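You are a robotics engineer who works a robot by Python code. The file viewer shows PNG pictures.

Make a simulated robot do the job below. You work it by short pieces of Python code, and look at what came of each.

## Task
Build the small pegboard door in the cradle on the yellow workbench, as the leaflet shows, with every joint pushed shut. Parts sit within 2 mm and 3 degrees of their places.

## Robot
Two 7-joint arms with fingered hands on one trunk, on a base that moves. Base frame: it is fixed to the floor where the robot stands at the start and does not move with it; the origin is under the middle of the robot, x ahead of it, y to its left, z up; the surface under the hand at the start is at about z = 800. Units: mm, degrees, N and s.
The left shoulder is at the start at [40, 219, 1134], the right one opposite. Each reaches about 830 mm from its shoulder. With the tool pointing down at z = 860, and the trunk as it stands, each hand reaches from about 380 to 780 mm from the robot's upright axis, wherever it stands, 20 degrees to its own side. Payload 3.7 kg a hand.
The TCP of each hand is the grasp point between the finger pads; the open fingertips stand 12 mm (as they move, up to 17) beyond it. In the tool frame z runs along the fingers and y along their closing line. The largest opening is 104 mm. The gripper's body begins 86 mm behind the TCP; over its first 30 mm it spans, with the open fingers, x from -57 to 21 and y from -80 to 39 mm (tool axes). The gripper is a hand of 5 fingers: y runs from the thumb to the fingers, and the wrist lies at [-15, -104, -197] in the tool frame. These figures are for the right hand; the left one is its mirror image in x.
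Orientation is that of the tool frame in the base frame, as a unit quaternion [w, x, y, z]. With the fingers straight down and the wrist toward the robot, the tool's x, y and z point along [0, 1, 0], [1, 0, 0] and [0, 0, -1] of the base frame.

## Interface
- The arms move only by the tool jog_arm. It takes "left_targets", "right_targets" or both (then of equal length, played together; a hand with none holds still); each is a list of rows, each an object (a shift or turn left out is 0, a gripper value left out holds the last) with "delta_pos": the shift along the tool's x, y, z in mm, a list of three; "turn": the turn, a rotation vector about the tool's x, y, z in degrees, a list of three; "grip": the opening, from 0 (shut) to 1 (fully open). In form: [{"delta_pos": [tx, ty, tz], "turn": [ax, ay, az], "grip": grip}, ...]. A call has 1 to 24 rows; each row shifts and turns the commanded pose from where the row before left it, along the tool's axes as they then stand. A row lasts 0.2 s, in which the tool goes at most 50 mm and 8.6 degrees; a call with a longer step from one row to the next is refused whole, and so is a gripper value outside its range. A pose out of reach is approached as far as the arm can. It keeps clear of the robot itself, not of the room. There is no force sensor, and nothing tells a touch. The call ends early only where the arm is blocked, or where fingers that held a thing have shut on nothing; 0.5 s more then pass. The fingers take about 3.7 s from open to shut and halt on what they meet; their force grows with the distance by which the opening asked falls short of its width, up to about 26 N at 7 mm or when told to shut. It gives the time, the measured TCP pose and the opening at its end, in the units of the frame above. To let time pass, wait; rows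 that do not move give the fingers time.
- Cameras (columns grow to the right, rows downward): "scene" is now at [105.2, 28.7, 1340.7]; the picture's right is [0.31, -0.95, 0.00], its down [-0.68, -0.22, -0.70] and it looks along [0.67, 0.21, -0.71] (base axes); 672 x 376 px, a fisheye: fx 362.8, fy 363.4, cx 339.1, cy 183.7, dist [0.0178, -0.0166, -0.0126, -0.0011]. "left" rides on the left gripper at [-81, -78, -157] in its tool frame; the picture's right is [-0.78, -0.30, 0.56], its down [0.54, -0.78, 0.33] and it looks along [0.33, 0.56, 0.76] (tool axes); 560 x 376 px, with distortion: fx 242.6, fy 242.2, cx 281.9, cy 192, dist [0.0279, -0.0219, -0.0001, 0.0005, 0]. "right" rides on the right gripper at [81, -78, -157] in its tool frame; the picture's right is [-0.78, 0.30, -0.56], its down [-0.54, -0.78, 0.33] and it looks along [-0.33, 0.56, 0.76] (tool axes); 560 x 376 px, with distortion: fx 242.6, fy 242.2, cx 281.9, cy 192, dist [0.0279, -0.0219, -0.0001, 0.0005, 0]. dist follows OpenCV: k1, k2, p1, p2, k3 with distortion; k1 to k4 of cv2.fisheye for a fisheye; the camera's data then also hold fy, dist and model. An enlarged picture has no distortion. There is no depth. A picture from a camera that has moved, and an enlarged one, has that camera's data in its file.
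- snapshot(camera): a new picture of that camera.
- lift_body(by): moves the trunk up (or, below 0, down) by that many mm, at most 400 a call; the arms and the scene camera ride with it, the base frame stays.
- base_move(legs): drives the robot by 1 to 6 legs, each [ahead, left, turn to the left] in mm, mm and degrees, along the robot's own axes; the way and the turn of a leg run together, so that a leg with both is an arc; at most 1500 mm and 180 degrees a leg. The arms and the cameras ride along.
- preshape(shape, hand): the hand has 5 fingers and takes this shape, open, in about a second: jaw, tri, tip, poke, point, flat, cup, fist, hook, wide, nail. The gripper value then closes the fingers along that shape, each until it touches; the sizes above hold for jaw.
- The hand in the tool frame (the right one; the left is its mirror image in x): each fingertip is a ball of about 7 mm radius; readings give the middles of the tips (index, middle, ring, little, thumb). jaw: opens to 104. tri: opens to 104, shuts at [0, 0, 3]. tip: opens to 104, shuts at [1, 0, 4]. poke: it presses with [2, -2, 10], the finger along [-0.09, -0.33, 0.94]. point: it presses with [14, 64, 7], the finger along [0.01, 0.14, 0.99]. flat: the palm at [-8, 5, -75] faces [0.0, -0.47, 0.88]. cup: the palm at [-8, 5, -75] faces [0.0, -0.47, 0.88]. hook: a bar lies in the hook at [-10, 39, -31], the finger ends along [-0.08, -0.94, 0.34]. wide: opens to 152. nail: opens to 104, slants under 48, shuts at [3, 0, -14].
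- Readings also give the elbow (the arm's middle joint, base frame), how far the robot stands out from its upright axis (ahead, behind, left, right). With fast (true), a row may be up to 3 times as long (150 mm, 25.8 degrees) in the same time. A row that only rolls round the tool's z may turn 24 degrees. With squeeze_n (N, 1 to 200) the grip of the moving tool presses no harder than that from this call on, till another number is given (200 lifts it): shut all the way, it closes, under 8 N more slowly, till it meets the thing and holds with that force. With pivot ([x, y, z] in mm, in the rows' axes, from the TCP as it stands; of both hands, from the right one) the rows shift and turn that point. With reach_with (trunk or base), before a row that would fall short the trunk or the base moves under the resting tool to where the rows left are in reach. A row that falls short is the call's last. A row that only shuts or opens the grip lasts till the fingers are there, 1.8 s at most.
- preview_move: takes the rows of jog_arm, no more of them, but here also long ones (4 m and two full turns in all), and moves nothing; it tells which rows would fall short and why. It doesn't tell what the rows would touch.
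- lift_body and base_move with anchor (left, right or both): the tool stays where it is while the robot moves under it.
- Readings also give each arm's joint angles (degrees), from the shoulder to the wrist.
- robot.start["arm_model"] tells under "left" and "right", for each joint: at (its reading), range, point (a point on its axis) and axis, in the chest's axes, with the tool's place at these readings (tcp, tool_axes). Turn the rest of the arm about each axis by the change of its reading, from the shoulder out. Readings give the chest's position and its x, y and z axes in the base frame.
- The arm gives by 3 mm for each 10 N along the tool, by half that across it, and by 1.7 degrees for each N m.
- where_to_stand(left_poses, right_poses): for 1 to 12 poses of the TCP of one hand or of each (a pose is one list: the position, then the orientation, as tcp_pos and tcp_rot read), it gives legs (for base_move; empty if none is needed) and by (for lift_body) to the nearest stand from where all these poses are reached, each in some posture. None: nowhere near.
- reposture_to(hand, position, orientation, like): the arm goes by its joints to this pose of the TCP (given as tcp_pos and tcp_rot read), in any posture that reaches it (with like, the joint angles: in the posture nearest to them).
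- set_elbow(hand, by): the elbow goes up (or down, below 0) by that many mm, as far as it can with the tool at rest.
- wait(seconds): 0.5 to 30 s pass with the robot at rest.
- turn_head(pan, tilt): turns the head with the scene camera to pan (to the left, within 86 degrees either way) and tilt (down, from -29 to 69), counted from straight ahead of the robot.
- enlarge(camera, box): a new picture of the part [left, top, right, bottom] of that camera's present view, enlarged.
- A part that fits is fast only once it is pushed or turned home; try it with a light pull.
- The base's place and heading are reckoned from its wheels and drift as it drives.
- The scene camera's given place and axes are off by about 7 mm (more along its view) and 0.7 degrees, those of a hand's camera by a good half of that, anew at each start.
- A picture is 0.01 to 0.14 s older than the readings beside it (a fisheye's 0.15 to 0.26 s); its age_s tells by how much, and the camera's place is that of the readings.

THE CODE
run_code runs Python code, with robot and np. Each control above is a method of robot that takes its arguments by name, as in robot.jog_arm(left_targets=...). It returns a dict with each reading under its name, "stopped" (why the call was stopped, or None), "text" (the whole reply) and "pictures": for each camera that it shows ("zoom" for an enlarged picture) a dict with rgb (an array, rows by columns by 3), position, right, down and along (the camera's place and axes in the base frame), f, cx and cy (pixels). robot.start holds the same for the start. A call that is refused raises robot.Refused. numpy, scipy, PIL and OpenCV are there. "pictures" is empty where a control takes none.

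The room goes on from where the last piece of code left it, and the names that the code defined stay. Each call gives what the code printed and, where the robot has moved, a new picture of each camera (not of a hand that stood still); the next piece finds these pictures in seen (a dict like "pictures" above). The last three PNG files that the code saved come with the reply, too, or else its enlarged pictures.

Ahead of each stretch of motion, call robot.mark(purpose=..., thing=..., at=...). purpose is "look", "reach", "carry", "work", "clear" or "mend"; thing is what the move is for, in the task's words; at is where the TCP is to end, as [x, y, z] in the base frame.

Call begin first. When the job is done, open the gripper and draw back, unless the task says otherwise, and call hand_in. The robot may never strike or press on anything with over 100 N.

Request:
begin()

```text
The code runs in /workdir/runs/start0.
time_s: 0.0
left_tcp_pos: [434.0, 349.9, 1100.8]
left_tcp_rot: [0.0, 0.707, 0.707, -0.001]
left_finger_gap: 103.5
left_shape: jaw
left_fingertips: [[-6.2, 57.6, 3.2], [10.5, 59.3, 3.7], [29.2, 60.0, 0.1], [43.2, 57.1, -19.4], [-0.6, -58.7, 1.4]]
left_joint angles: [66.6, 66.2, -24.7, 115.0, 73.8, -104.7, 33.8]
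left_elbow: [175.4, 507.1, 1098.6]
right_tcp_pos: [493.3, -12.3, 1073.9]
right_tcp_rot: [-0.001, 0.707, 0.707, -0.001]
right_finger_gap: 103.5
right_shape: jaw
right_fingertips: [[5.8, 58.3, 2.8], [-11.3, 59.0, 4.3], [-27.7, 59.0, 0.6], [-43.1, 57.3, -19.6], [0.0, -58.6, 1.4]]
right_joint angles: [88.9, 15.4, -62.1, 101.3, -125.0, 109.6, -109.6]
right_elbow: [349.7, -285.1, 1139.0]
trunk travel left (down, up): [-371.0, 100.0]
robot x, y, heading: [-0.5, -0.2, 0.2]
stands out: [568.0, 362.0, 585.0, 351.0]
chest position: [1.6, 1.5, 1132.9]
chest axes: [[1.0, 0.0, -0.002], [0.0, 1.0, -0.0016], [0.002, 0.0016, 1.0]]
head pan, tilt: [17.8, 45.5]
at 0 s; pictures: scene, right, left
```

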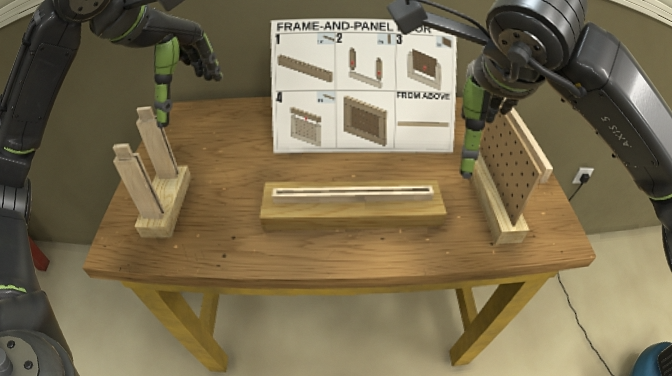

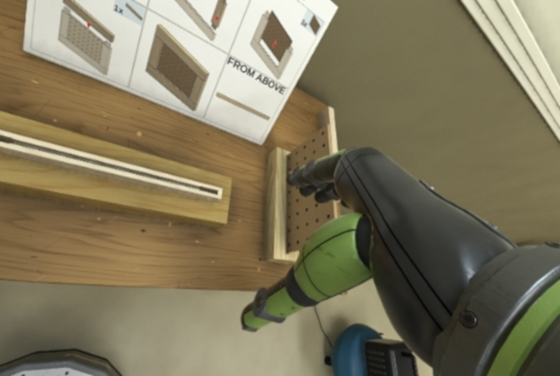

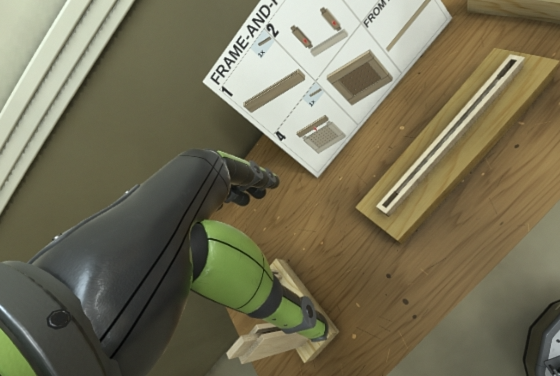

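```python
import numpy as np, cv2
from PIL import Image
print(robot.start.keys())
for k,v in robot.start['pictures'].items():
    print(k,{a:(b if a!='rgb' else b.shape) for a,b in v.items()})
r=robot.enlarge(camera='scene',box=[265,10,465,160])
r=robot.enlarge(camera='scene',box=[270,28,400,92])
r=robot.enlarge(camera='scene',box=[270,88,400,152])
print(r.keys(), {a:(b if a!='rgb' else b.shape) for a,b in r['pictures']['zoom'].items()})
print(robot.start['arm_model'])
```

```text
dict_keys(['stopped', 'text', 'time_s', 'left_tcp_pos', 'left_tcp_rot', 'left_finger_gap', 'left_shape', 'left_fingertips', 'left_joint angles', 'left_elbow', 'right_tcp_pos', 'right_tcp_rot', 'right_finger_gap', 'right_shape', 'right_fingertips', 'right_joint angles', 'right_elbow', 'trunk travel left (down, up)', 'robot x, y, heading', 'stands out', 'chest position', 'chest axes', 'head pan, tilt', 'pictures', 'arm_model'])
scene {'position': array([ 105.2,   28.7, 1340.7]), 'right': array([ 3.063e-01, -9.519e-01,  9.000e-04]), 'down': array([-0.6799, -0.2195, -0.6997]), 'along': array([ 0.6662,  0.2137, -0.7145]), 'f': 362.8, 'cx': 339.1, 'cy': 183.7, 'fy': 363.4, 'dist': array([ 0.0178, -0.0166, -0.0126, -0.0011]), 'model': 'fisheye', 'age_s': 0.206, 'rgb': (376, 672, 3)}
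right {'position': array([ 415.4,   69. , 1234.3]), 'right': array([ 0.2977, -0.7749,  0.5576]), 'down': array([-0.7778, -0.5355, -0.329 ]), 'along': array([ 0.5536, -0.3356, -0.7621]), 'f': 242.6, 'cx': 281.9, 'cy': 192.0, 'fy': 242.2, 'dist': array([ 0.0279, -0.0219, -0.0001,  0.0005,  0.    ]), 'model': 'radial', 'age_s': 0.041, 'rgb': (376, 560, 3)}
left {'position': array([ 356.9,  269.7, 1258.6]), 'right': array([-0.2972, -0.7759, -0.5565]), 'down': array([-0.777 ,  0.5352, -0.3314]), 'along': array([ 0.555 ,  0.3339, -0.7619]), 'f': 242.6, 'cx': 281.9, 'cy': 192.0, 'fy': 242.2, 'dist': array([ 0.0279, -0.0219, -0.0001,  0.0005,  0.    ]), 'model': 'radial', 'age_s': 0.032, 'rgb': (376, 560, 3)}
dict_keys(['stopped', 'text', '5.00 times; it has an f, cx and cy of its own', 'pictures']) {'position': array([ 105.2,   28.7, 1340.7]), 'right': array([ 3.063e-01, -9.519e-01,  9.000e-04]), 'down': array([-0.6799, -0.2195, -0.6997]), 'along': array([ 0.6662,  0.2137, -0.7145]), 'f': 1814.4, 'cx': 357.3, 'cy': 662.5, 'age_s': 0.206, 'rgb': (672, 672, 3)}
{'left': {'at': [66.62, 66.2, -24.67, 114.99, 73.83, -104.71, 33.84], 'range': [[-66.0, 170.0], [-23.0, 147.0], [-147.0, 147.0], [2.0, 144.0], [-164.0, 164.0], [-115.0, 115.0], [-172.0, 172.0]], 'point': [[37.8, 148.8, 0.9], [37.8, 217.3, 1.0], [73.1, 304.4, -14.0], [169.6, 504.2, -35.4], [227.9, 468.8, 31.8], [324.8, 361.2, 168.5], [358.1, 361.3, 124.6]], 'axis': [[0.0, -1.0, -0.0016], [0.3951, -0.0015, 0.9186], [-0.3707, -0.9152, 0.158], [0.5989, -0.3656, -0.7125], [-0.4868, 0.5402, -0.6864], [-0.4438, -0.8298, -0.3383], [-0.6041, -0.0018, 0.7969]], 'slides': [False, False, False, False, False, False, False], 'tcp': [429.8, 346.6, -28.5], 'tool_axes': [[0.0001, 1.0, 0.0023], [1.0, -0.0001, 0.0029], [0.0029, 0.0023, -1.0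]]}, 'right': {'at': [88.89, 15.43, -62.09, 101.3, -124.97, 109.55, -109.58], 'range': [[-66.0, 170.0], [-23.0, 147.0], [-147.0, 147.0], [2.0, 144.0], [-164.0, 164.0], [-115.0, 115.0], [-172.0, 172.0]], 'point': [[37.8, -152.4, 0.4], [37.8, -221.0, 0.3], [129.5, -246.3, -1.3], [348.4, -288.3, 4.1], [372.9, -207.1, 48.7], [382.8, -30.6, 140.2], [416.0, -30.5, 96.3]], 'axis': [[0.0, -1.0, -0.0016], [-0.0175, 0.0016, -0.9998], [0.9638, -0.266, -0.0173], [-0.109, -0.4526, 0.885], [0.0496, 0.8868, 0.4596], [-0.751, 0.3364, -0.5681], [0.6038, 0.0019, -0.7971]], 'slides': [False, False, False, False, False, False, False], 'tcp': [487.7, -15.1, -56.8], 'tool_axes': [[0.0, 1.0, 0.0024], [1.0, 0.0, 0.0025], [0.0025, 0.0024, -1.0]]}}
at 0 s; pictures: 002_zoom.png, 003_zoom.png, 004_zoom.png
```

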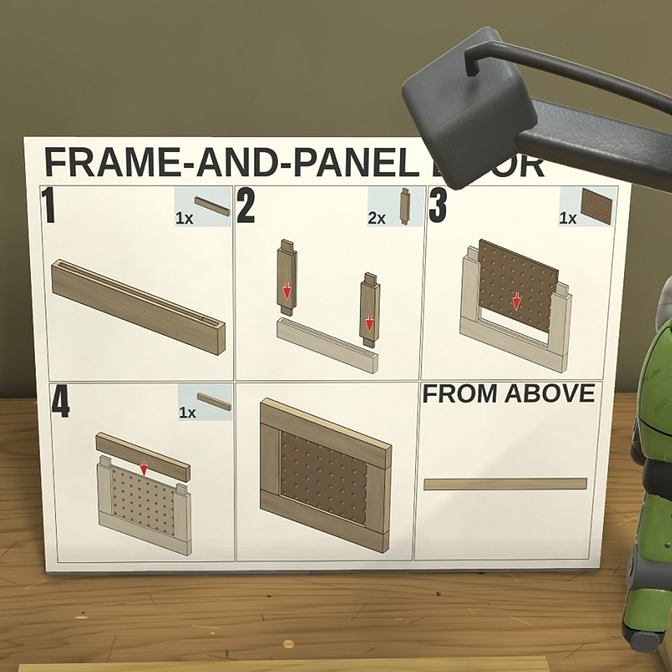

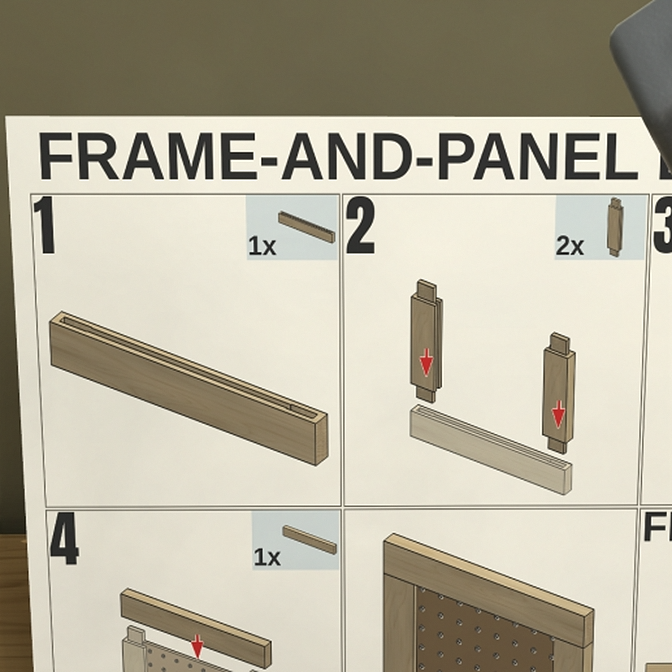

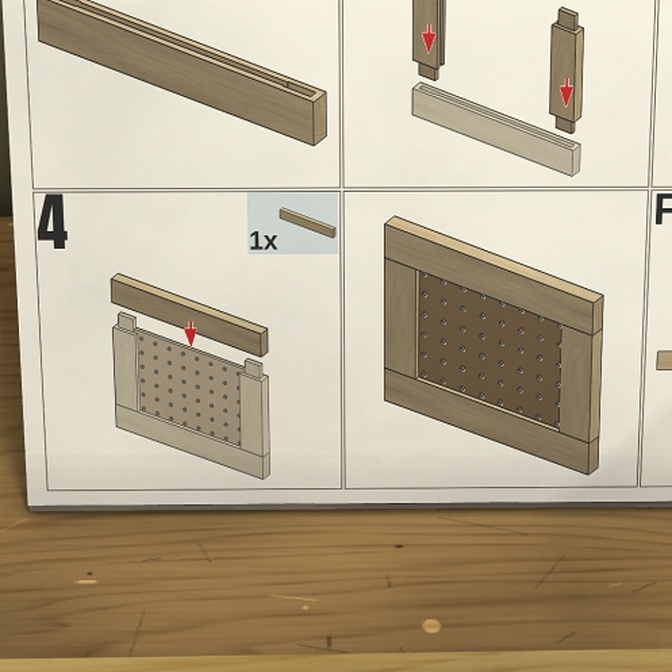

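```python
P0=dict(robot.start['pictures'])
Z={}
def zoom(cam,box,name=None):
    r=robot.enlarge(camera=cam,box=box)
    p=r['pictures']['zoom']
    if name: Z[name]=p
    return p
zoom('scene',[90,100,230,240],'st0')
zoom('scene',[255,110,455,310],'cr0')
zoom('scene',[440,100,590,250],'pn0')
```

```text
at 0 s; pictures: 005_zoom.png, 006_zoom.png, 007_zoom.png
```

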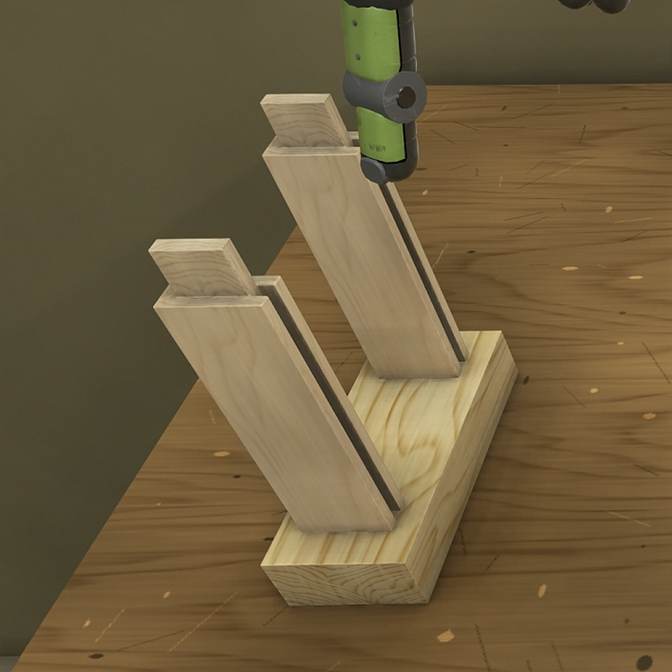

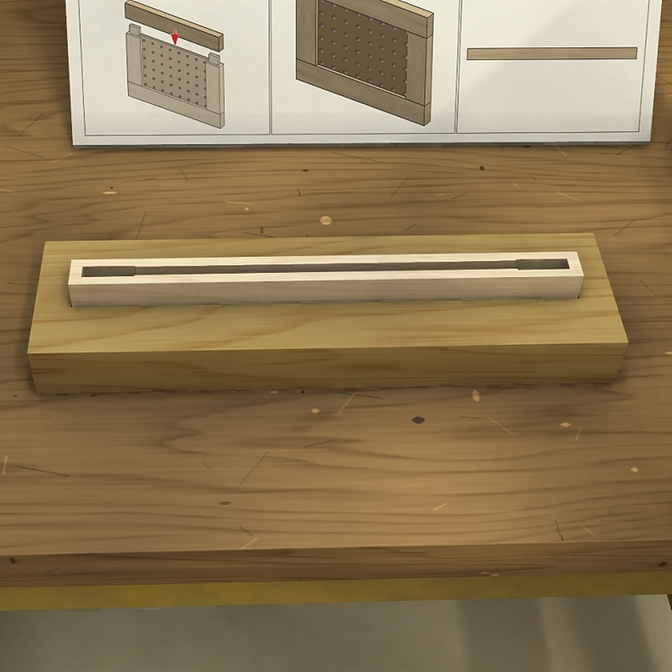

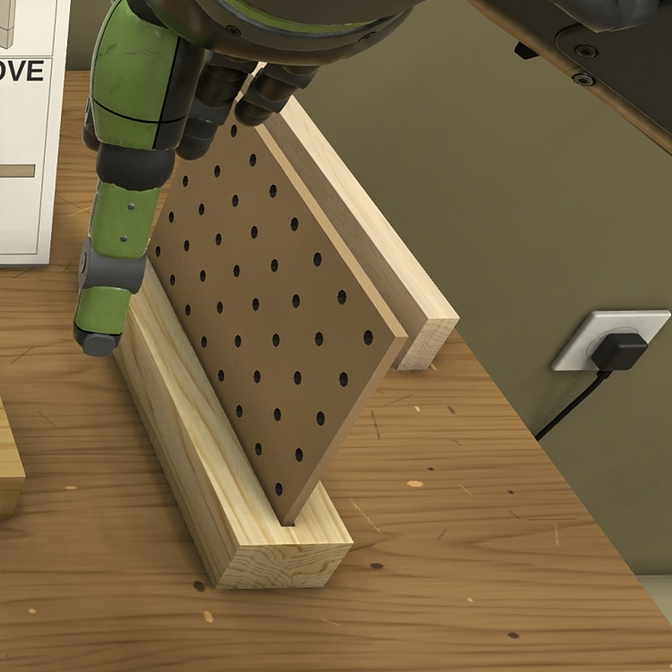

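```python
zoom('right',[230,90,410,270],'pnR0')
zoom('right',[0,60,250,310],'crR0')
zoom('left',[340,35,550,245],'crL0')
```

```text
at 0 s; pictures: 008_zoom.png, 009_zoom.png, 010_zoom.png
```

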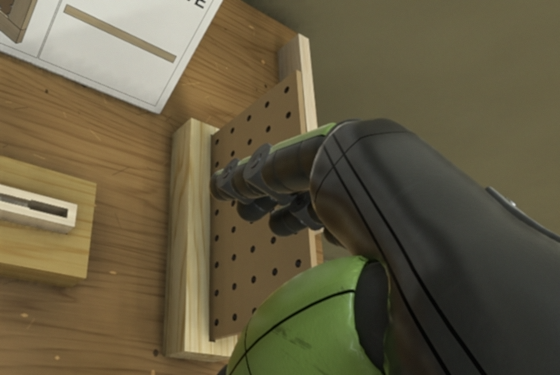

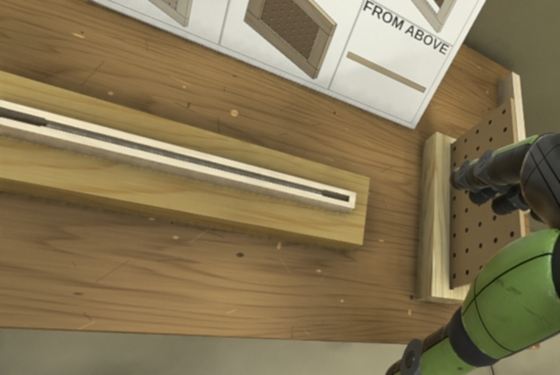

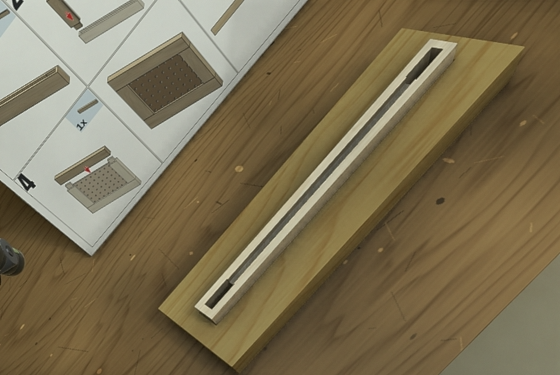

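```python
def ray(p,u,v):
    if p.get('model')=='fisheye':
        K=np.array([[p['f'],0,p['cx']],[0,p['fy'],p['cy']],[0,0,1]])
        x,y=cv2.fisheye.undistortPoints(np.array([[[u,v]]],float),K,np.array(p['dist']))[0,0]
    elif p.get('model')=='radial':
        K=np.array([[p['f'],0,p['cx']],[0,p['fy'],p['cy']],[0,0,1]])
        x,y=cv2.undistortPoints(np.array([[[u,v]]],float),K,np.array(p['dist']))[0,0]
    else:
        x=(u-p['cx'])/p['f']; y=(v-p['cy'])/p.get('fy',p['f'])
    d=x*p['right']+y*p['down']+p['along']
    return np.array(p['position'],float), d/np.linalg.norm(d)
def proj(p,X):
    X=np.atleast_2d(np.array(X,float))-p['position']
    c=np.stack([X@p['right'],X@p['down'],X@p['along']],1)
    K=np.array([[p['f'],0,p['cx']],[0,p.get('fy',p['f']),p['cy']],[0,0,1]])
    if p.get('model')=='fisheye':
        return cv2.fisheye.projectPoints(c[None],np.zeros(3),np.zeros(3),K,np.array(p['dist']))[0][0]
    if p.get('model')=='radial':
        return cv2.projectPoints(c,np.zeros(3),np.zeros(3),K,np.array(p['dist']))[0][:,0]
    return (c/c[:,2:])[:,:2]*[K[0,0],K[1,1]]+[p['cx'],p['cy']]
def onz(p,u,v,z):
    o,d=ray(p,u,v); return o+d*(z-o[2])/d[2]
def tri(*obs):
    A=np.zeros((3,3));b=np.zeros(3);R=[]
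    for p,u,v in obs:
        o,d=ray(p,u,v);M=np.eye(3)-np.outer(d,d);A+=M;b+=M@o;R.append((o,M))
    X=np.linalg.solve(A,b)
    return X,[round(float(np.linalg.norm(M@(X-o))),2) for o,M in R]
np.set_printoptions(precision=2,suppress=True,linewidth=150)
a=zoom('scene',[255,165,315,225],'crl');print(a['f'],a['cx'],a['cy'],a['rgb'].shape)
a=zoom('scene',[395,165,455,225],'crr');print(a['f'],a['cx'],a['cy'])
a=zoom('left',[360,175,420,235],'crlL');print(a['f'],a['cx'],a['cy'],a['rgb'].shape)
```

```text
2506.8 716.1 255.8 (672, 672, 3)
2506.8 -274.5 254.6
1520.9 -393.9 106.5 (375, 560, 3)
at 0 s; pictures: 011_zoom.png, 012_zoom.png, 013_zoom.png
```

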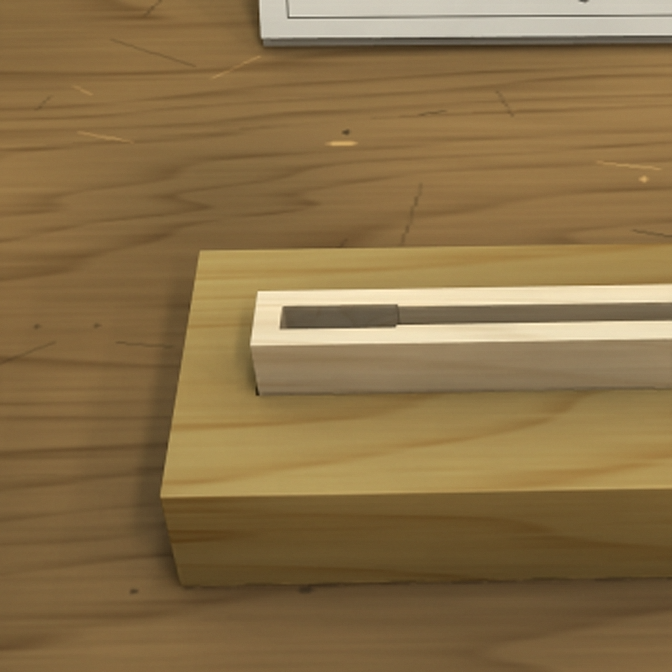

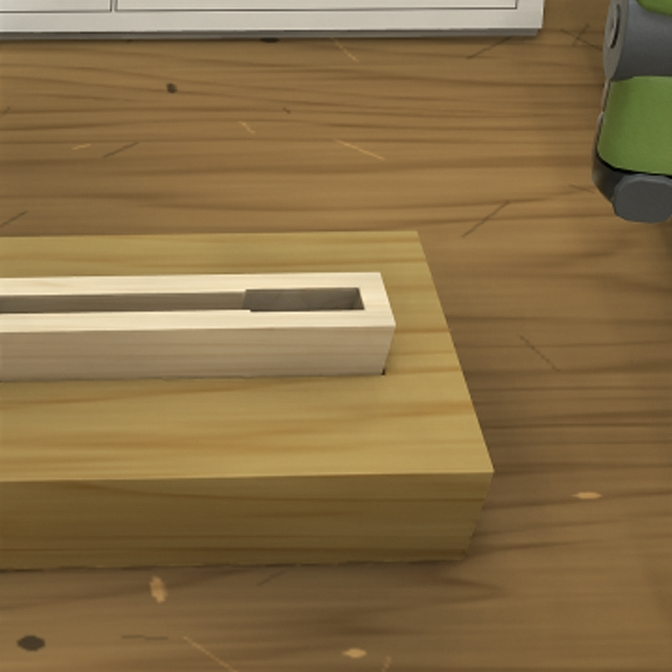

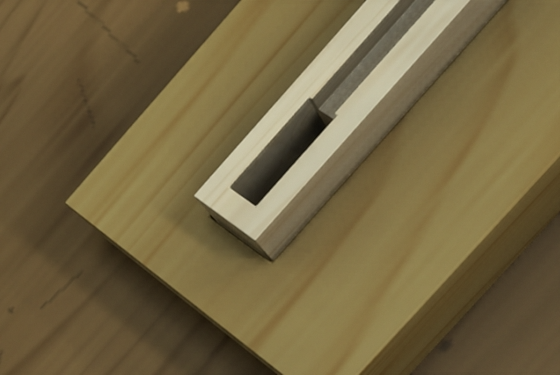

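```python
a=zoom('left',[480,35,560,95],'crrL')
a=zoom('right',[175,165,245,225],'crrR')
a=zoom('right',[0,110,60,170],'crlR')
```

```text
at 0 s; pictures: 014_zoom.png, 015_zoom.png, 016_zoom.png
```

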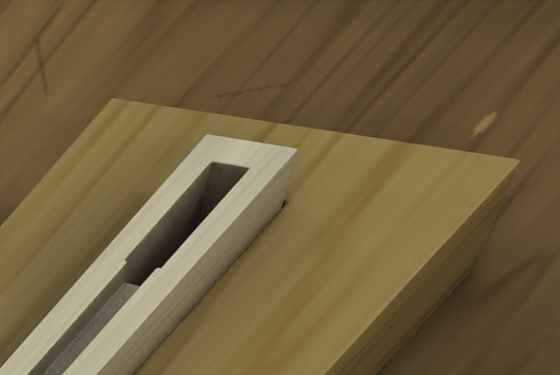

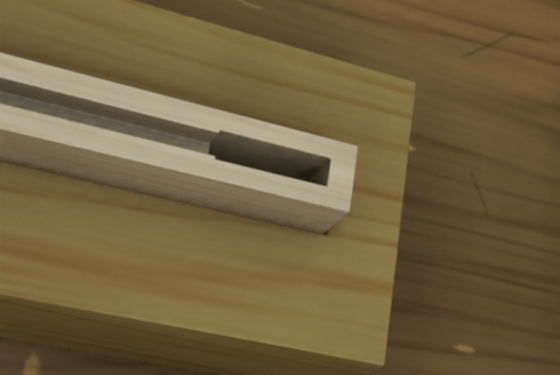

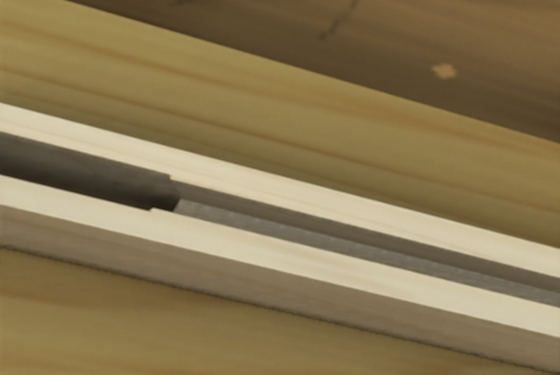

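```python
pts={
'railLfar':[('crl',257.5,291),('crlL',194.5,194.5)],
'railLnear':[('crl',250.5,345),('crlL',254,241)],
'railRfar':[('crr',380.5,272.5),('crrL',207,134.5),('crrR',357.5,147)],
'railRnear':[('crr',395,325),('crrL',297,149),('crrR',349.5,211.5)],
'crLfar':[('crl',199,250.5),('crlL',66,202.5)],
'crRfar':[('crr',417.5,231.5),('crrL',111.5,99),('crrR',415.5,82.5)],
'crRnear':[('crr',493.5,471),('crrL',520,159.5),('crrR',384.5,365)],
'mLout_far':[('crl',282,306),('crlL',230.5,187)],
'mLout_near':[('crl',279.5,329),('crlL',255.5,206.5)],
'mLin_far':[('crl',398,304),('crlL',310,97),('crlR',171,175)],
'mLin_near':[('crl',398,326.5),('crlL',335,117),('crlR',150.5,210.5)],
'mRout_far':[('crr',360,288),('crrL',212,161.5),('crrR',331,158)],
'mRout_near':[('crr',364.5,309.5),('crrL',250,167.5),('crrR',327.5,185.5)],
'mRin_far':[('crr',246,289.5),('crrL',124.5,261.5),('crrR',220,130.5)],
'mRin_near':[('crr',250,311.5),('crrL',162,268.5),('crrR',215,159)],
}
for k,v in pts.items():
    X,e=tri(*[(Z[n],a,b) for n,a,b in v]);print(k,X,e)
    if len(v)==3:
        print('    LR',tri(*[(Z[n],a,b) for n,a,b in v[1:]]))
```

```text
railLfar [524.84 297.33 834.7 ] [0.17, 0.17]
railLnear [505.21 290.49 834.94] [0.15, 0.15]
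railRfar [633.2    3.53 833.64] [3.8, 3.33, 4.26]
    LR (array([626.26,   9.1 , 848.77]), [1.22, 1.22])
railRnear [613.6   -3.23 834.09] [3.75, 3.39, 4.12]
    LR (array([607.49,   2.29, 848.9 ]), [1.33, 1.33])
crLfar [551.41 331.83 814.13] [0.08, 0.08]
crRfar [676.31  -5.87 812.18] [4.06, 3.45, 4.31]
    LR (array([667.75,   0.16, 828.49]), [1.08, 1.08])
crRnear [586.84 -37.37 814.16] [3.64, 3.62, 3.82]
    LR (array([581.49, -30.78, 829.87]), [1.27, 1.27])
mLout_far [521.38 288.19 835.12] [0.21, 0.21]
mLout_near [513.29 285.4  834.87] [0.04, 0.04]
mLin_far [532.07 259.51 838.82] [3.46, 1.82, 5.08]
    LR (array([529.66, 258.66, 848.73]), [2.48, 2.48])
mLin_near [524.31 256.93 838.06] [3.51, 1.72, 5.09]
    LR (array([522.07, 256.51, 847.3 ]), [2.57, 2.57])
mRout_far [625.32   8.38 833.6 ] [3.81, 3.33, 4.55]
    LR (array([618.4 ,  14.02, 849.12]), [1.43, 1.43])
mRout_near [616.69   5.77 834.37] [3.8, 3.37, 4.35]
    LR (array([610.39,  11.14, 849.36]), [1.46, 1.46])
mRin_far [613.79  38.86 834.35] [3.59, 3.01, 4.49]
    LR (array([607.89,  43.14, 848.46]), [1.55, 1.55])
mRin_near [605.    36.13 835.25] [3.64, 3.12, 4.43]
    LR (array([599.47,  40.35, 849.29]), [1.6, 1.6])
at 0 s; pictures: none, as the robot has not moved
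```

```python
a=zoom('scene',[100,130,160,190],'s1t')
a=zoom('scene',[125,185,195,245],'s1b')
a=zoom('left',[215,255,345,376],'sL')
```

```text
at 0 s; pictures: 017_zoom.png, 018_zoom.png, 019_zoom.png
```

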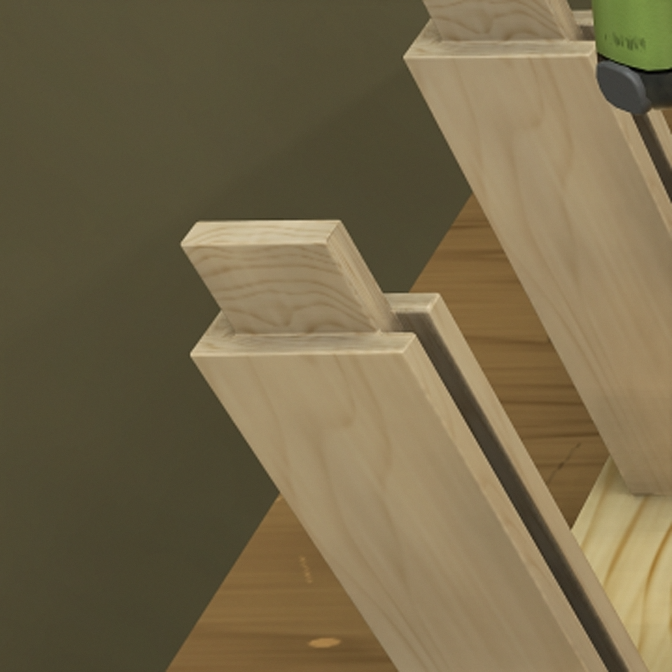

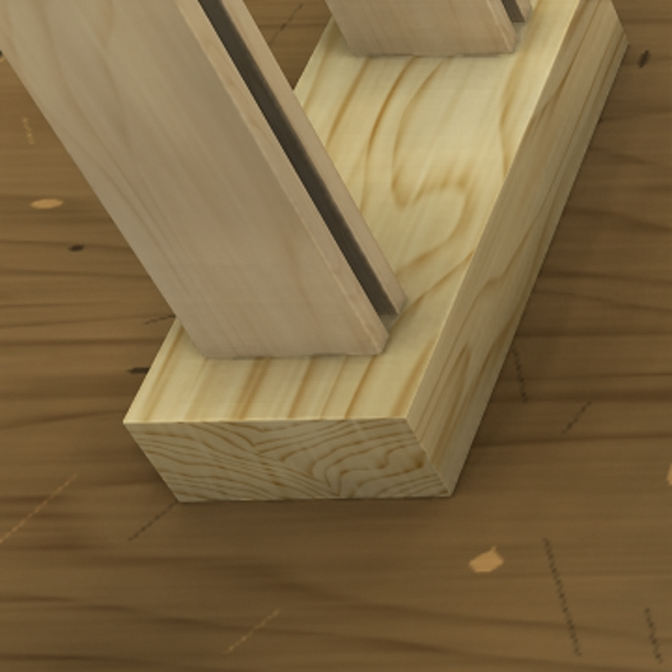

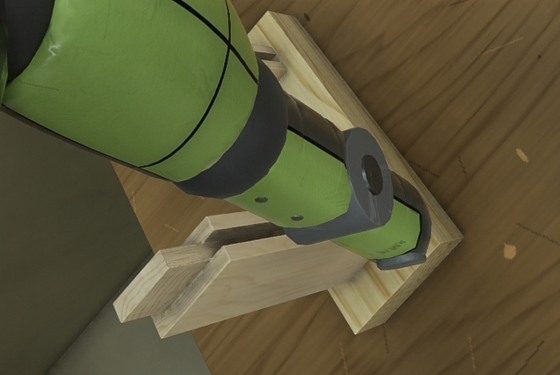

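```python
import time,os
print(os.cpu_count(), cv2.__version__)
p2={
's1_top_nl':[('s1t',181.5,244),('sL',121,323)],
's1_top_fl':[('s1t',197,222),('sL',113,305)],
's1_top_fr':[('s1t',339,221),('sL',160,250)],
's1_top_nr':[('s1t',327,242),('sL',168,266)],
's1_sh_nl':[('s1t',191,354),('sL',161,338.5)],
's1_sh_nr':[('s1t',404,352),('sL',229,262)],
's1_sh_fr':[('s1t',439,293.5),('sL',207,217)],
'h_nl':[('s1b',123.5,422),('sL',356,335)],
'h_nr':[('s1b',406,419),('sL',451,241)],
'h_nrb':[('s1b',451,496),('sL',464,237)],
}
for k,v in p2.items():
    X,e=tri(*[(Z[n],a,b) for n,a,b in v]);print(k,X,e)
zt=780
for n,u,v in [('pn0',216,588),('pn0',326,586),('pn0',398,370),('pn0',427,369),('crl',181,585),('crr',466,559)]:
    print(n,onz(Z[n],u,v,zt))
```

```text
2 4.12.0
s1_top_nl [ 383.49  522.53 1003.04] [2.33, 2.33]
s1_top_fl [ 390.32  525.05 1003.19] [2.39, 2.39]
s1_top_fr [ 401.48  498.66 1001.12] [2.17, 2.17]
s1_top_nr [ 395.22  496.43 1000.75] [2.25, 2.25]
s1_sh_nl [375.2  528.24 977.09] [2.19, 2.19]
s1_sh_nr [391.19 487.22 975.14] [2.57, 2.57]
s1_sh_fr [409.86 493.67 975.04] [2.19, 2.19]
h_nl [350.64 534.44 822.04] [1.36, 1.36]
h_nr [373.49 462.22 823.93] [0.87, 0.87]
h_nrb [375.64 469.75 783.68] [1.04, 1.04]
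pn0 [ 563.66 -150.25  780.  ]
pn0 [ 583.83 -208.47  780.  ]
pn0 [ 778.64 -264.1   780.  ]
pn0 [ 785.47 -282.26  780.  ]
crl [460.8  298.47 780.  ]
crr [578.15 -37.35 780.  ]
at 0 s; pictures: none, as the robot has not moved
```

```python
from scipy.spatial.transform import Rotation as Rot
from scipy.optimize import least_squares
AM=robot.start['arm_model']
def q2R(q): return Rot.from_quat([q[1],q[2],q[3],q[0]]).as_matrix()
def R2q(R):
    q=Rot.from_matrix(R).as_quat(); return [float(q[3]),float(q[0]),float(q[1]),float(q[2])]
def rod(a,t):
    K=np.array([[0,-a[2],a[1]],[a[2],0,-a[0]],[-a[1],a[0],0]]);return np.eye(3)+np.sin(t)*K+(1-np.cos(t))*K@K
_AX={h:[np.array(a)/np.linalg.norm(a) for a in AM[h]['axis']] for h in AM}
_PT={h:np.array(AM[h]['point']) for h in AM}
def fk(h,q,full=False):
    m=AM[h];R=np.eye(3);t=np.zeros(3);pts=[];axs=[]
    for i in range(7):
        a=_AX[h][i];p=_PT[h][i]
        pts.append(R@p+t);axs.append(R@a)
        Ri=rod(a,np.radians(q[i]-m['at'][i]))
        t=R@(p-Ri@p)+t;R=R@Ri
    P=R@np.array(m['tcp'])+t;RR=R@np.array(m['tool_axes']).T
    return (P,RR,np.array(pts),np.array(axs)) if full else (P,RR)
def ik(h,P,R,q0,margin=3,wq=0.002):
    rg=np.array(AM[h]['range']);lo=rg[:,0]+margin;hi=rg[:,1]-margin
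    q0=np.clip(q0,lo+1e-3,hi-1e-3)
    def f(q):
        p,r=fk(h,q);return np.r_[p-P,Rot.from_matrix(r@R.T).as_rotvec()*200,wq*(q-q0)]
    def J(q):
        p,r,pts,axs=fk(h,q,True)
        return np.vstack([np.cross(axs,p-pts).T*np.pi/180,axs.T*200*np.pi/180,wq*np.eye(7)])
    s=least_squares(f,q0,jac=J,bounds=(lo,hi),max_nfev=60)
    return s.x,np.linalg.norm(s.fun[:6])
def Rdown(yaw):
    c,s=np.cos(np.radians(yaw)),np.sin(np.radians(yaw))
    y=np.array([c,s,0]);z=np.array([0,0,-1.]);return np.stack([np.cross(y,z),y,z],1)
def Rz(d): return rod(np.array([0,0,1.]),np.radians(d))
def ikw(h,P,R,q0,stand=(0,0,0,0),**k):
    x,y,th,up=stand;B=Rz(th)
    return ik(h,B.T@(np.array(P,float)-[x,y,0])-np.array([1.6,1.5,1132.9+up]),B.T@R,q0,**k)
TH=20.25
for stand in [(0,0,0,0),(0,0,0,100),(0,0,20,100)]:
    print('stand',stand)
    for name,P in [('s1',[392,510,950]),('s2',[490,545,950]),('mL',[522,272,985]),('mR',[615,22,985])]:
        for h in ['left','right']:
            out=[]
            for sgn in (-1,1):
                q=np.array(AM[h]['at']);ok=[]
                for d in range(0,241,15):
                    q,e=ikw(h,P,Rdown(TH+sgn*d),q,stand)
                    if e<1: ok.append(sgn*d)
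                out+=ok
            print(' ',name,h,sorted(set(out)))
```

```text
stand (0, 0, 0, 0)
  s1 left [-180, -165, -150, -135, -120, -105, -90, -75, -60, -45, -30, -15, 0, 15, 30, 45, 60, 75, 90, 105, 120, 135]
  s1 right []
  s2 left [-90, -75, -60, -45, -30, -15, 0, 15, 30, 45, 60, 75, 90, 105, 120, 135]
  s2 right []
  mL left [-165, -150, -135, -120, -105, -90, -75, -60, -45, -30, -15, 0, 15, 30, 45, 60, 75, 90, 105, 120]
  mL right []
  mR left [-105, -90, -75, -60, -45, -30, -15, 0, 15, 30, 45]
  mR right [-75, -60, -45, -30, -15, 0, 15]
stand (0, 0, 0, 100)
  s1 left [-180, -165, -150, -135, -120, -105, -90, -75, -60, -45, -30, -15, 0, 15, 30, 45, 60, 75, 90, 105, 120, 135]
  s1 right []
  s2 left [-75, -60, -45, -30, -15, 0, 15, 30, 45, 60, 75, 90, 105, 120, 135]
  s2 right []
  mL left [-195, -180, -165, -150, -135, -120, -105, -90, -75, -60, -45, -30, -15, 0, 15, 30, 45, 60, 75, 90, 105, 120]
  mL right []
  mR left [-105, -90, -75, -60, -45, -30, -15, 0, 15, 30, 45]
  mR right [-75, -60, -45, -30, -15, 0, 15]
stand (0, 0, 20, 100)
  s1 left [-120, -105, -90, -75, -60, -45, -30, -15, 0, 15, 30, 45, 60, 75, 90, 105, 120, 135, 150]
  s1 right []
  s2 left [-45, -30, -15, 0, 15, 30, 45, 60, 75, 90]
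  s2 right []
  mL left [-105, -90, -75, -60, -45, -30, -15, 0, 15, 30, 45, 60, 75, 90, 105]
  mL right [-45, -30, -15, 0, 15, 30, 45]
  mR left [-60, -45, -30, -15]
  mR right [-120, -105, -90, -75, -60, -45, -30, -15, 0, 15, 30]
at 0 s; pictures: none, as the robot has not moved
```

```python
V={}   # views
def grab(name,cam,boxes,rd=None):
    tiles=[robot.enlarge(camera=cam,box=[int(round(x)) for x in b])['pictures']['zoom'] for b in boxes]
    t=tiles[0]
    R=np.stack([t['right'],t['down'],t['along']],1);U,_,Vt=np.linalg.svd(R);R=U@Vt
    if name in V: V[name]['tiles']+=tiles
    else: V[name]=dict(cam=cam,o=np.array(t['position'],float),R=R,tiles=tiles,rd=rd)
    return tiles
def gridboxes(x0,y0,x1,y1,w,h):
    nx=int(np.ceil((x1-x0-w)/(w*0.85)))+1;ny=int(np.ceil((y1-y0-h)/(h*0.85)))+1
    return [[x,y,x+w,y+h] for x in np.linspace(x0,x1-w,max(nx,1)) for y in np.linspace(y0,y1-h,max(ny,1))]
t0=time.time()
grab('S0','scene',gridboxes(90,95,600,290,110,110))
grab('L0','left',gridboxes(220,0,560,376,170,114),robot.start)
grab('R0','right',gridboxes(0,0,340,295,170,114),robot.start)
print(time.time()-t0,{k:len(v['tiles']) for k,v in V.items()})
CAL={c:np.zeros(6) for c in ['scene','left','right']}
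def pose(v,cal=None):
    if isinstance(v,str): v=V[v]
    c=(cal or CAL)[v['cam']]
    return v['o']+v['R']@c[:3], v['R']@Rot.from_rotvec(np.radians(c[3:6])).as_matrix()
def ortho(vn,O,ex,ey,nx,ny,res):
    v=V[vn];o,R=pose(v)
    I,J=np.meshgrid(np.arange(nx),np.arange(ny))
    X=np.array(O)+I[...,None]*res*np.array(ex)+J[...,None]*res*np.array(ey)
    c=(X-o)@R;xn=(c[...,0]/c[...,2]).astype(np.float32);yn=(c[...,1]/c[...,2]).astype(np.float32)
    out=np.zeros((ny,nx,3),np.uint8);best=np.zeros((ny,nx),np.float32)
    for t in v['tiles']:
        u=xn*t['f']+t['cx'];w=yn*t['f']+t['cy'];H,W=t['rgb'].shape[:2]
        m=np.minimum(np.minimum(u,W-1-u),np.minimum(w,H-1-w))*(c[...,2]>0)
        im=cv2.remap(t['rgb'],u.astype(np.float32),w.astype(np.float32),cv2.INTER_LINEAR)
        s=m>best;out[s]=im[s];best[s]=m[s]
    return out,best>0
ea=Rz(TH)@[1,0,0];el=Rz(TH)@[0,1,0];ez=np.array([0,0,1.])
O=ea*950+el*500+ez*785
ors={k:ortho(k,O,-el,-ea,1150,600,1.0) for k in V}
Image.fromarray(np.vstack([ors[k][0] for k in ors])).save('o.png')
```

```text
21.651421785354614 {'S0': 12, 'L0': 12, 'R0': 9}
at 0 s; pictures: o.png
```

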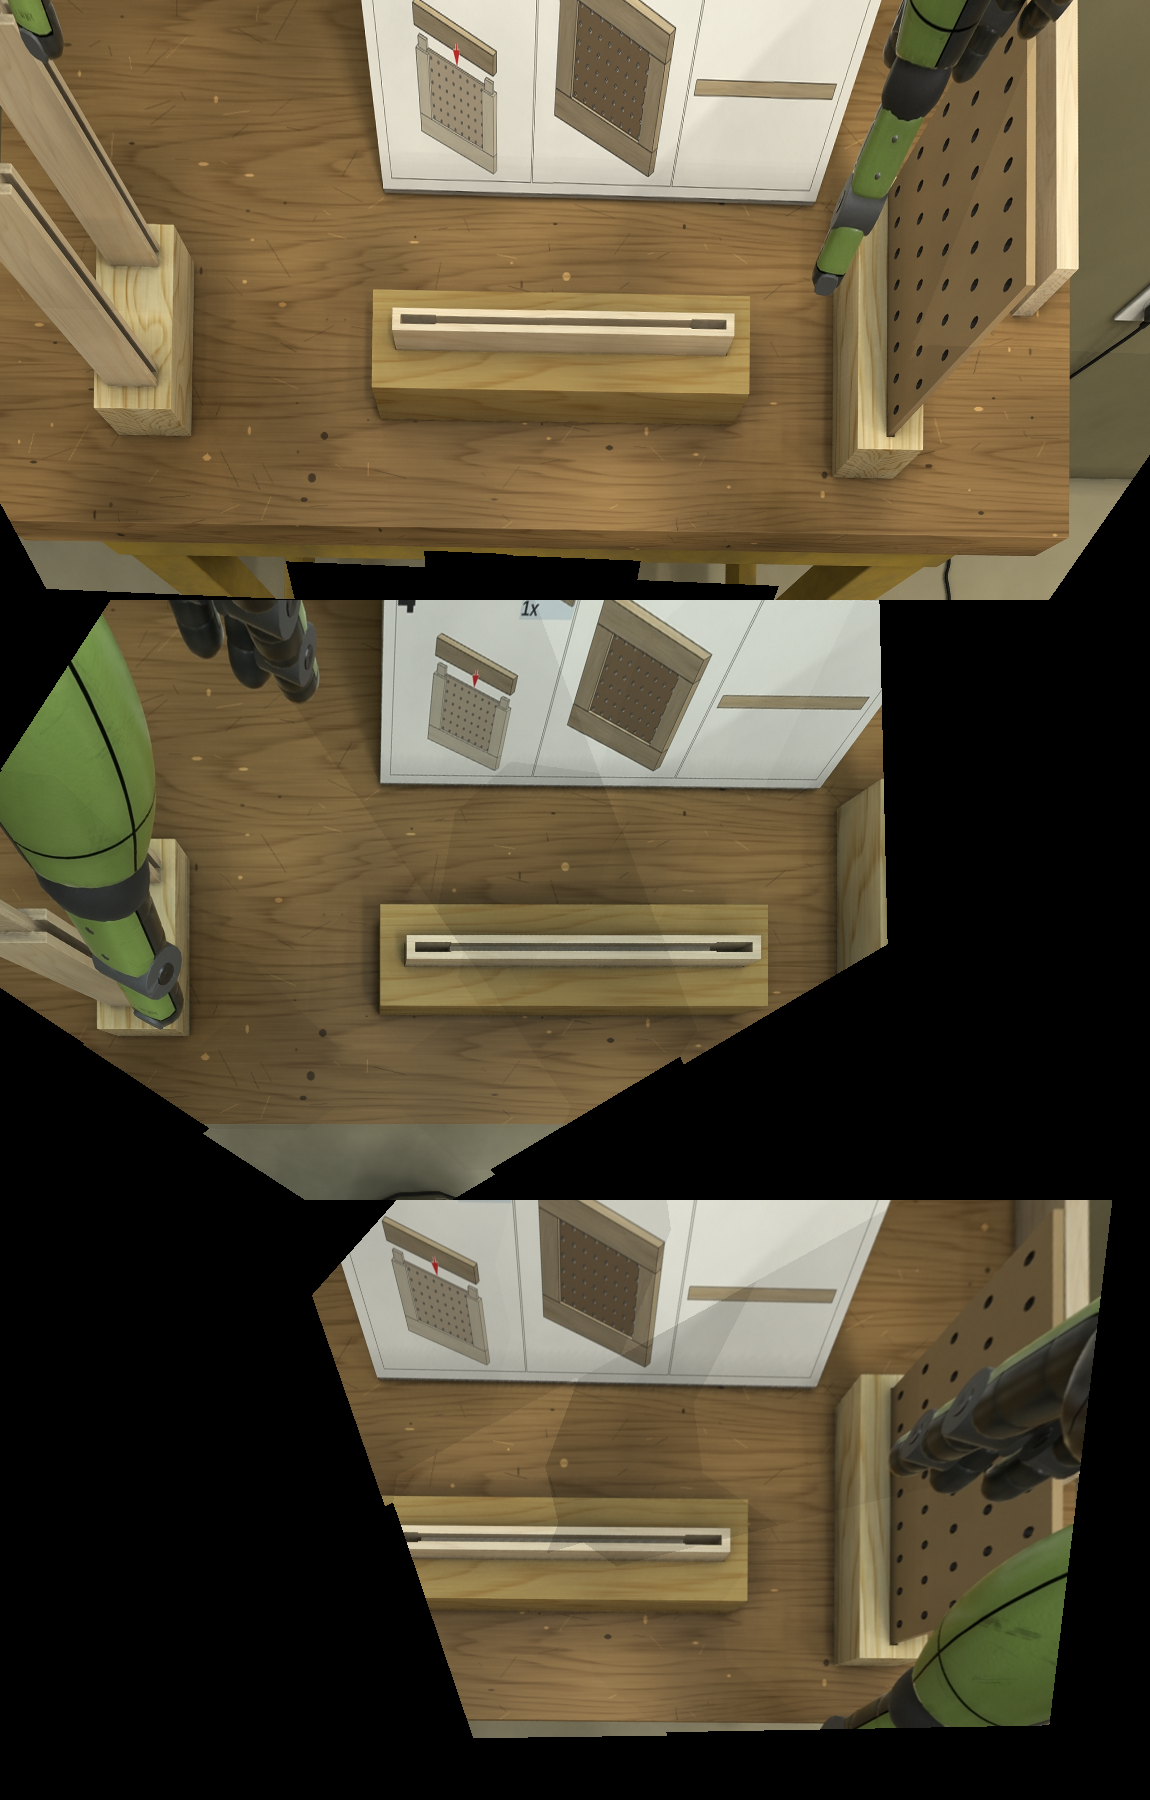

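```python
ZT=[785.]
RES=0.5
def hp(im):
    g=np.log(cv2.cvtColor(im,cv2.COLOR_RGB2GRAY).astype(np.float32)+20)
    return cv2.GaussianBlur(g,(0,0),1.5)-cv2.GaussianBlur(g,(0,0),7)
def tortho(vn):
    O=ea*950+el*560+ez*ZT[0]
    im,m=ortho(vn,O,-el,-ea,2400,1100,RES);return hp(im),m,O
def toN(vn,X):
    o,R=pose(vn);c=(np.atleast_2d(X)-o)@R;return c[:,:2]/c[:,2:]
FEAT={}  # id -> {view:(xn,yn)}
g,m,O=tortho('S0')
mask=cv2.erode(m.astype(np.uint8),np.ones((51,51),np.uint8))
for poly in [[(0,0),(80,0),(185,215),(210,250),(205,450),(100,450),(80,400),(0,260)],[(345,0),(900,0),(830,218),(370,205)],[(355,275),(765,280),(765,440),(360,435)],[(800,250),(860,0),(1150,0),(1150,600),(1055,600),(1055,330),(1020,335),(940,410),(935,470),(905,492),(820,492)],[(0,508),(1150,522),(1150,600),(0,600)]]:
    cv2.fillPoly(mask,[((np.array(poly)+[60,0])*2).astype(np.int32)],0)
mask[:,:140]=0
c=cv2.goodFeaturesToTrack(g,260,0.004,30,mask=mask,blockSize=15)[:,0]
for i,(u,v) in enumerate(c):
    FEAT[i]={'S0':toN('S0',O-el*u*RES-ea*v*RES)[0]}
def planept(vn,n,z,cal=None):
    o,R=pose(vn,cal);d=R@[n[0],n[1],1];return o+d*(z-o[2])/d[2]
def match(vn,ref='S0',sr=40,thr=0.75,hw=20):
    g0,m0,O=tortho(ref);g1,m1,_=tortho(vn);m1=cv2.erode(m1.astype(np.uint8),np.ones((2*hw+3,)*2,np.uint8));n=0;D=[]
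    for i,f in FEAT.items():
        if ref not in f: continue
        f.pop(vn,None)
        X=planept(ref,f[ref],ZT[0]);u=-(X-O)@el/RES;v=-(X-O)@ea/RES
        T=cv2.getRectSubPix(g0,(2*hw+1,)*2,(float(u),float(v)))
        S=cv2.getRectSubPix(g1,(2*(hw+sr)+1,)*2,(float(u),float(v)))
        r=cv2.matchTemplate(S,T,cv2.TM_CCOEFF_NORMED);_,mx,_,(a,b)=cv2.minMaxLoc(r)
        if mx<thr or a in(0,2*sr) or b in(0,2*sr): continue
        da=0.5*(r[b,a-1]-r[b,a+1])/(r[b,a-1]-2*r[b,a]+r[b,a+1]);db=0.5*(r[b-1,a]-r[b+1,a])/(r[b-1,a]-2*r[b,a]+r[b+1,a])
        u1=u+a-sr+da;v1=v+b-sr+db
        if not(0<=u1<m1.shape[1] and 0<=v1<m1.shape[0]) or not m1[int(v1),int(u1)]: continue
        f[vn]=toN(vn,O-el*u1*RES-ea*v1*RES)[0];n+=1;D.append([(u1-u)*RES,(v1-v)*RES])
    D=np.array(D);print(vn,n,'matches; median shift',np.median(D,0) if n else None,'mad',np.median(abs(D-np.median(D,0)),0) if n else None)
match('L0');match('R0')
# manual 3D points
PT={}
def zn(n,u,v):
    p=Z[n];return np.array([(u-p['cx'])/p['f'],(v-p['cy'])/p['f']])
ZV={n:('L0' if n.endswith('L') or n.endswith('L0') else 'R0' if n.endswith('R') or n.endswith('R0') else 'S0') for n in Z}
for k,v in {**pts,**p2}.items(): PT[k]={ZV[n]:zn(n,a,b) for n,a,b in v}
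DV={}
def pose(v,cal=None):
    vn=v if isinstance(v,str) else [k for k in V if V[k] is v][0]
    v=V[vn];c=CAL[v['cam']]+DV.get(vn,np.zeros(6))
    return v['o']+v['R']@c[:3], v['R']@Rot.from_rotvec(np.radians(c[3:6])).as_matrix()
def tri3(obs,PS=None):
    A=np.zeros((3,3));b=np.zeros(3);L=[]
    for vn,n in obs.items():
        o,R=PS[vn] if PS else pose(vn);d=R@[n[0],n[1],1];d/=np.linalg.norm(d);M=np.eye(3)-np.outer(d,d);A+=M;b+=M@o;L.append((o,M))
    X=np.linalg.solve(A,b);return X,np.array([M@(X-o) for o,M in L])
SIG={'scene':np.array([4,4,7,.45,.45,.45]),'left':np.array([2.3,2.3,3.5,.25,.25,.25]),'right':np.array([2.3,2.3,3.5,.25,.25,.25])}
SV=np.array([.3,.3,.3,.04,.04,.04])
def BA(views=None,verbose=True):
    vs=views or list(V);cams=['scene','left','right']
    fl=[{k:n for k,n in f.items() if k in vs} for f in FEAT.values()];fl=[f for f in fl if len(f)>1]
    idx={vn:np.array([i for i,f in enumerate(fl) if vn in f],int) for vn in vs}
    N={vn:np.array([[*fl[i][vn],1] for i in idx[vn]]).reshape(-1,3) for vn in vs}
    cnt=np.array([len(f) for f in fl])
    pl=[{k:n for k,n in f.items() if k in vs} for f in PT.values()];pl=[f for f in pl if len(f)>1]
    def setx(x):
        for i,c in enumerate(cams): CAL[c]=x[6*i:6*i+6].copy()
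        ZT[0]=x[18]
        for i,vn in enumerate(vs): DV[vn]=x[19+6*i:25+6*i].copy()
    def rob(r): return r/np.sqrt(1+(r/2)**2)**0.8
    def f(x,raw=False):
        setx(x);PS={vn:pose(vn) for vn in vs};S=np.zeros((len(fl),2));Q={}
        for vn in vs:
            o,R=PS[vn];d=N[vn]@R.T;Q[vn]=(o+d*((ZT[0]-o[2])/d[:,2:]))[:,:2];S[idx[vn]]+=Q[vn]
        S/=cnt[:,None]
        r1=np.concatenate([(Q[vn]-S[idx[vn]]).ravel() for vn in vs])
        r2=np.concatenate([tri3(p,PS)[1].ravel() for p in pl])
        if raw: return r1,r2
        return np.r_[rob(r1/0.15),rob(r2/0.2),np.concatenate([CAL[c]/SIG[c] for c in cams]),np.concatenate([DV[vn]/V[vn].get('sv',SV) for vn in vs]),EXTRA(PS)]
    x0=np.r_[np.concatenate([CAL[c] for c in cams]),ZT[0],np.concatenate([DV.get(vn,np.zeros(6)) for vn in vs])]
    s=least_squares(f,x0,x_scale='jac');r1,r2=f(s.x,True)
    sd=np.sqrt(np.diag(np.linalg.inv(s.jac.T@s.jac)))
    if verbose:
        print('plane med',np.median(abs(r1)).round(3),'n>0.6',(abs(r1)>.6).sum(),len(r1),'pts rms',r2.std().round(3),'ZT',round(ZT[0],2),'+-',sd[18].round(2))
        for i,c in enumerate(cams): print(c,CAL[c],'+-',sd[6*i:6*i+6])
def EXTRA(PS): return np.zeros(0)
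BA();match('L0',sr=6,thr=.7);match('R0',sr=6,thr=.7);BA()
def B(X): X=np.array(X);return np.stack([X@ea,X@el,X[...,2]],-1)
for k,p in PT.items():
    X,e=tri3(p);print(k,X,B(X),np.linalg.norm(e,axis=1))
```

```text
L0 110 matches; median shift [-2.78 -6.05] mad [2.15 2.03]
R0 47 matches; median shift [ -1.75 -12.64] mad [1.46 1.66]
plane med 0.065 n>0.6 28 552 pts rms 0.226 ZT 809.71 +- 6.36
scene [-4.29 -8.71 10.95  0.53  0.02 -0.55] +- [1.85 2.32 3.61 0.05 0.12 0.12]
left [ 1.99 -3.92 -0.14  0.19  0.03  0.15] +- [1.91 1.7  2.29 0.1  0.08 0.13]
right [-3.3   3.38 -4.69  0.43  0.2  -0.04] +- [1.83 1.61 2.47 0.1  0.08 0.13]
L0 108 matches; median shift [ 0.01 -0.01] mad [0.1  0.08]
R0 46 matches; median shift [ 0.01 -0.01] mad [0.1  0.09]
plane med 0.046 n>0.6 7 546 pts rms 0.232 ZT 803.13 +- 6.38
scene [-3.33 -6.96  7.83  0.56 -0.01 -0.55] +- [1.86 2.32 3.62 0.05 0.12 0.12]
left [ 0.92 -3.2   0.61  0.22 -0.04  0.13] +- [1.91 1.7  2.29 0.1  0.08 0.13]
right [-2.45  3.35 -3.41  0.48  0.23 -0.02] +- [1.83 1.61 2.47 0.1  0.08 0.13]
railLfar [518.77 293.08 860.23] [588.14  95.41 860.23] [0.06 0.06]
railLnear [500.54 286.74 859.66] [568.85  95.77 859.66] [0.25 0.25]
railRfar [621.26  12.33 859.19] [ 587.13 -203.46  859.19] [0.2  0.17 0.1 ]
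railRnear [602.78   5.83 859.38] [ 567.54 -203.16  859.38] [0.17 0.17 0.23]
crLfar [543.44 325.47 841.78] [622.5  117.26 841.78] [0.01 0.01]
crRfar [661.85   3.64 839.68] [ 622.2  -225.67  839.68] [0.18 0.21 0.03]
crRnear [577.62 -26.64 840.37] [ 532.7  -224.92  840.37] [0.15 0.16 0.23]
mLout_far [515.6  284.45 860.45] [582.18  88.41 860.45] [0.02 0.02]
mLout_near [508.09 281.86 859.88] [574.25  88.58 859.88] [0.14 0.14]
mLin_far [526.29 255.88 860.07] [582.32  57.91 860.07] [0.08 0.13 0.06]
mLin_near [518.93 253.41 859.23] [574.56  58.13 859.23] [0.69 0.62 0.08]
mRout_far [613.87  16.88 858.98] [ 581.77 -196.63  858.98] [0.25 0.24 0.16]
mRout_near [605.73  14.36 859.6 ] [ 573.26 -196.18  859.6 ] [0.1  0.22 0.19]
mRin_far [603.12  45.7  859.21] [ 581.66 -165.87  859.21] [0.27 0.33 0.08]
mRin_near [594.82  43.08 859.95] [ 572.97 -165.46  859.95] [0.16 0.26 0.23]
s1_top_nl [ 386.05  514.75 1011.79] [ 540.35  349.32 1011.79] [0.15 0.15]
s1_top_fl [ 392.67  517.18 1012.02] [ 547.4   349.3  1012.02] [0.16 0.16]
s1_top_fr [ 403.06  490.28 1011.27] [ 547.84  320.47 1011.27] [0.06 0.06]
s1_top_nr [ 397.04  488.19 1010.8 ] [ 541.47  320.59 1010.8 ] [0.06 0.06]
s1_sh_nl [378.07 519.96 986.79] [534.67 356.96 986.79] [0.13 0.13]
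s1_sh_nr [393.1  478.63 986.61] [534.47 312.99 986.61] [0.53 0.53]
s1_sh_fr [410.96 484.54 986.99] [553.26 312.35 986.99] [0.05 0.05]
h_nl [354.89 524.17 838.08] [514.38 368.94 838.08] [0.09 0.09]
h_nr [376.57 453.1  842.29] [510.12 294.75 842.29] [1.86 1.86]
h_nrb [378.87 460.22 803.69] [514.75 300.64 803.69] [0.13 0.13]
at 0 s; pictures: none, as the robot has not moved
```

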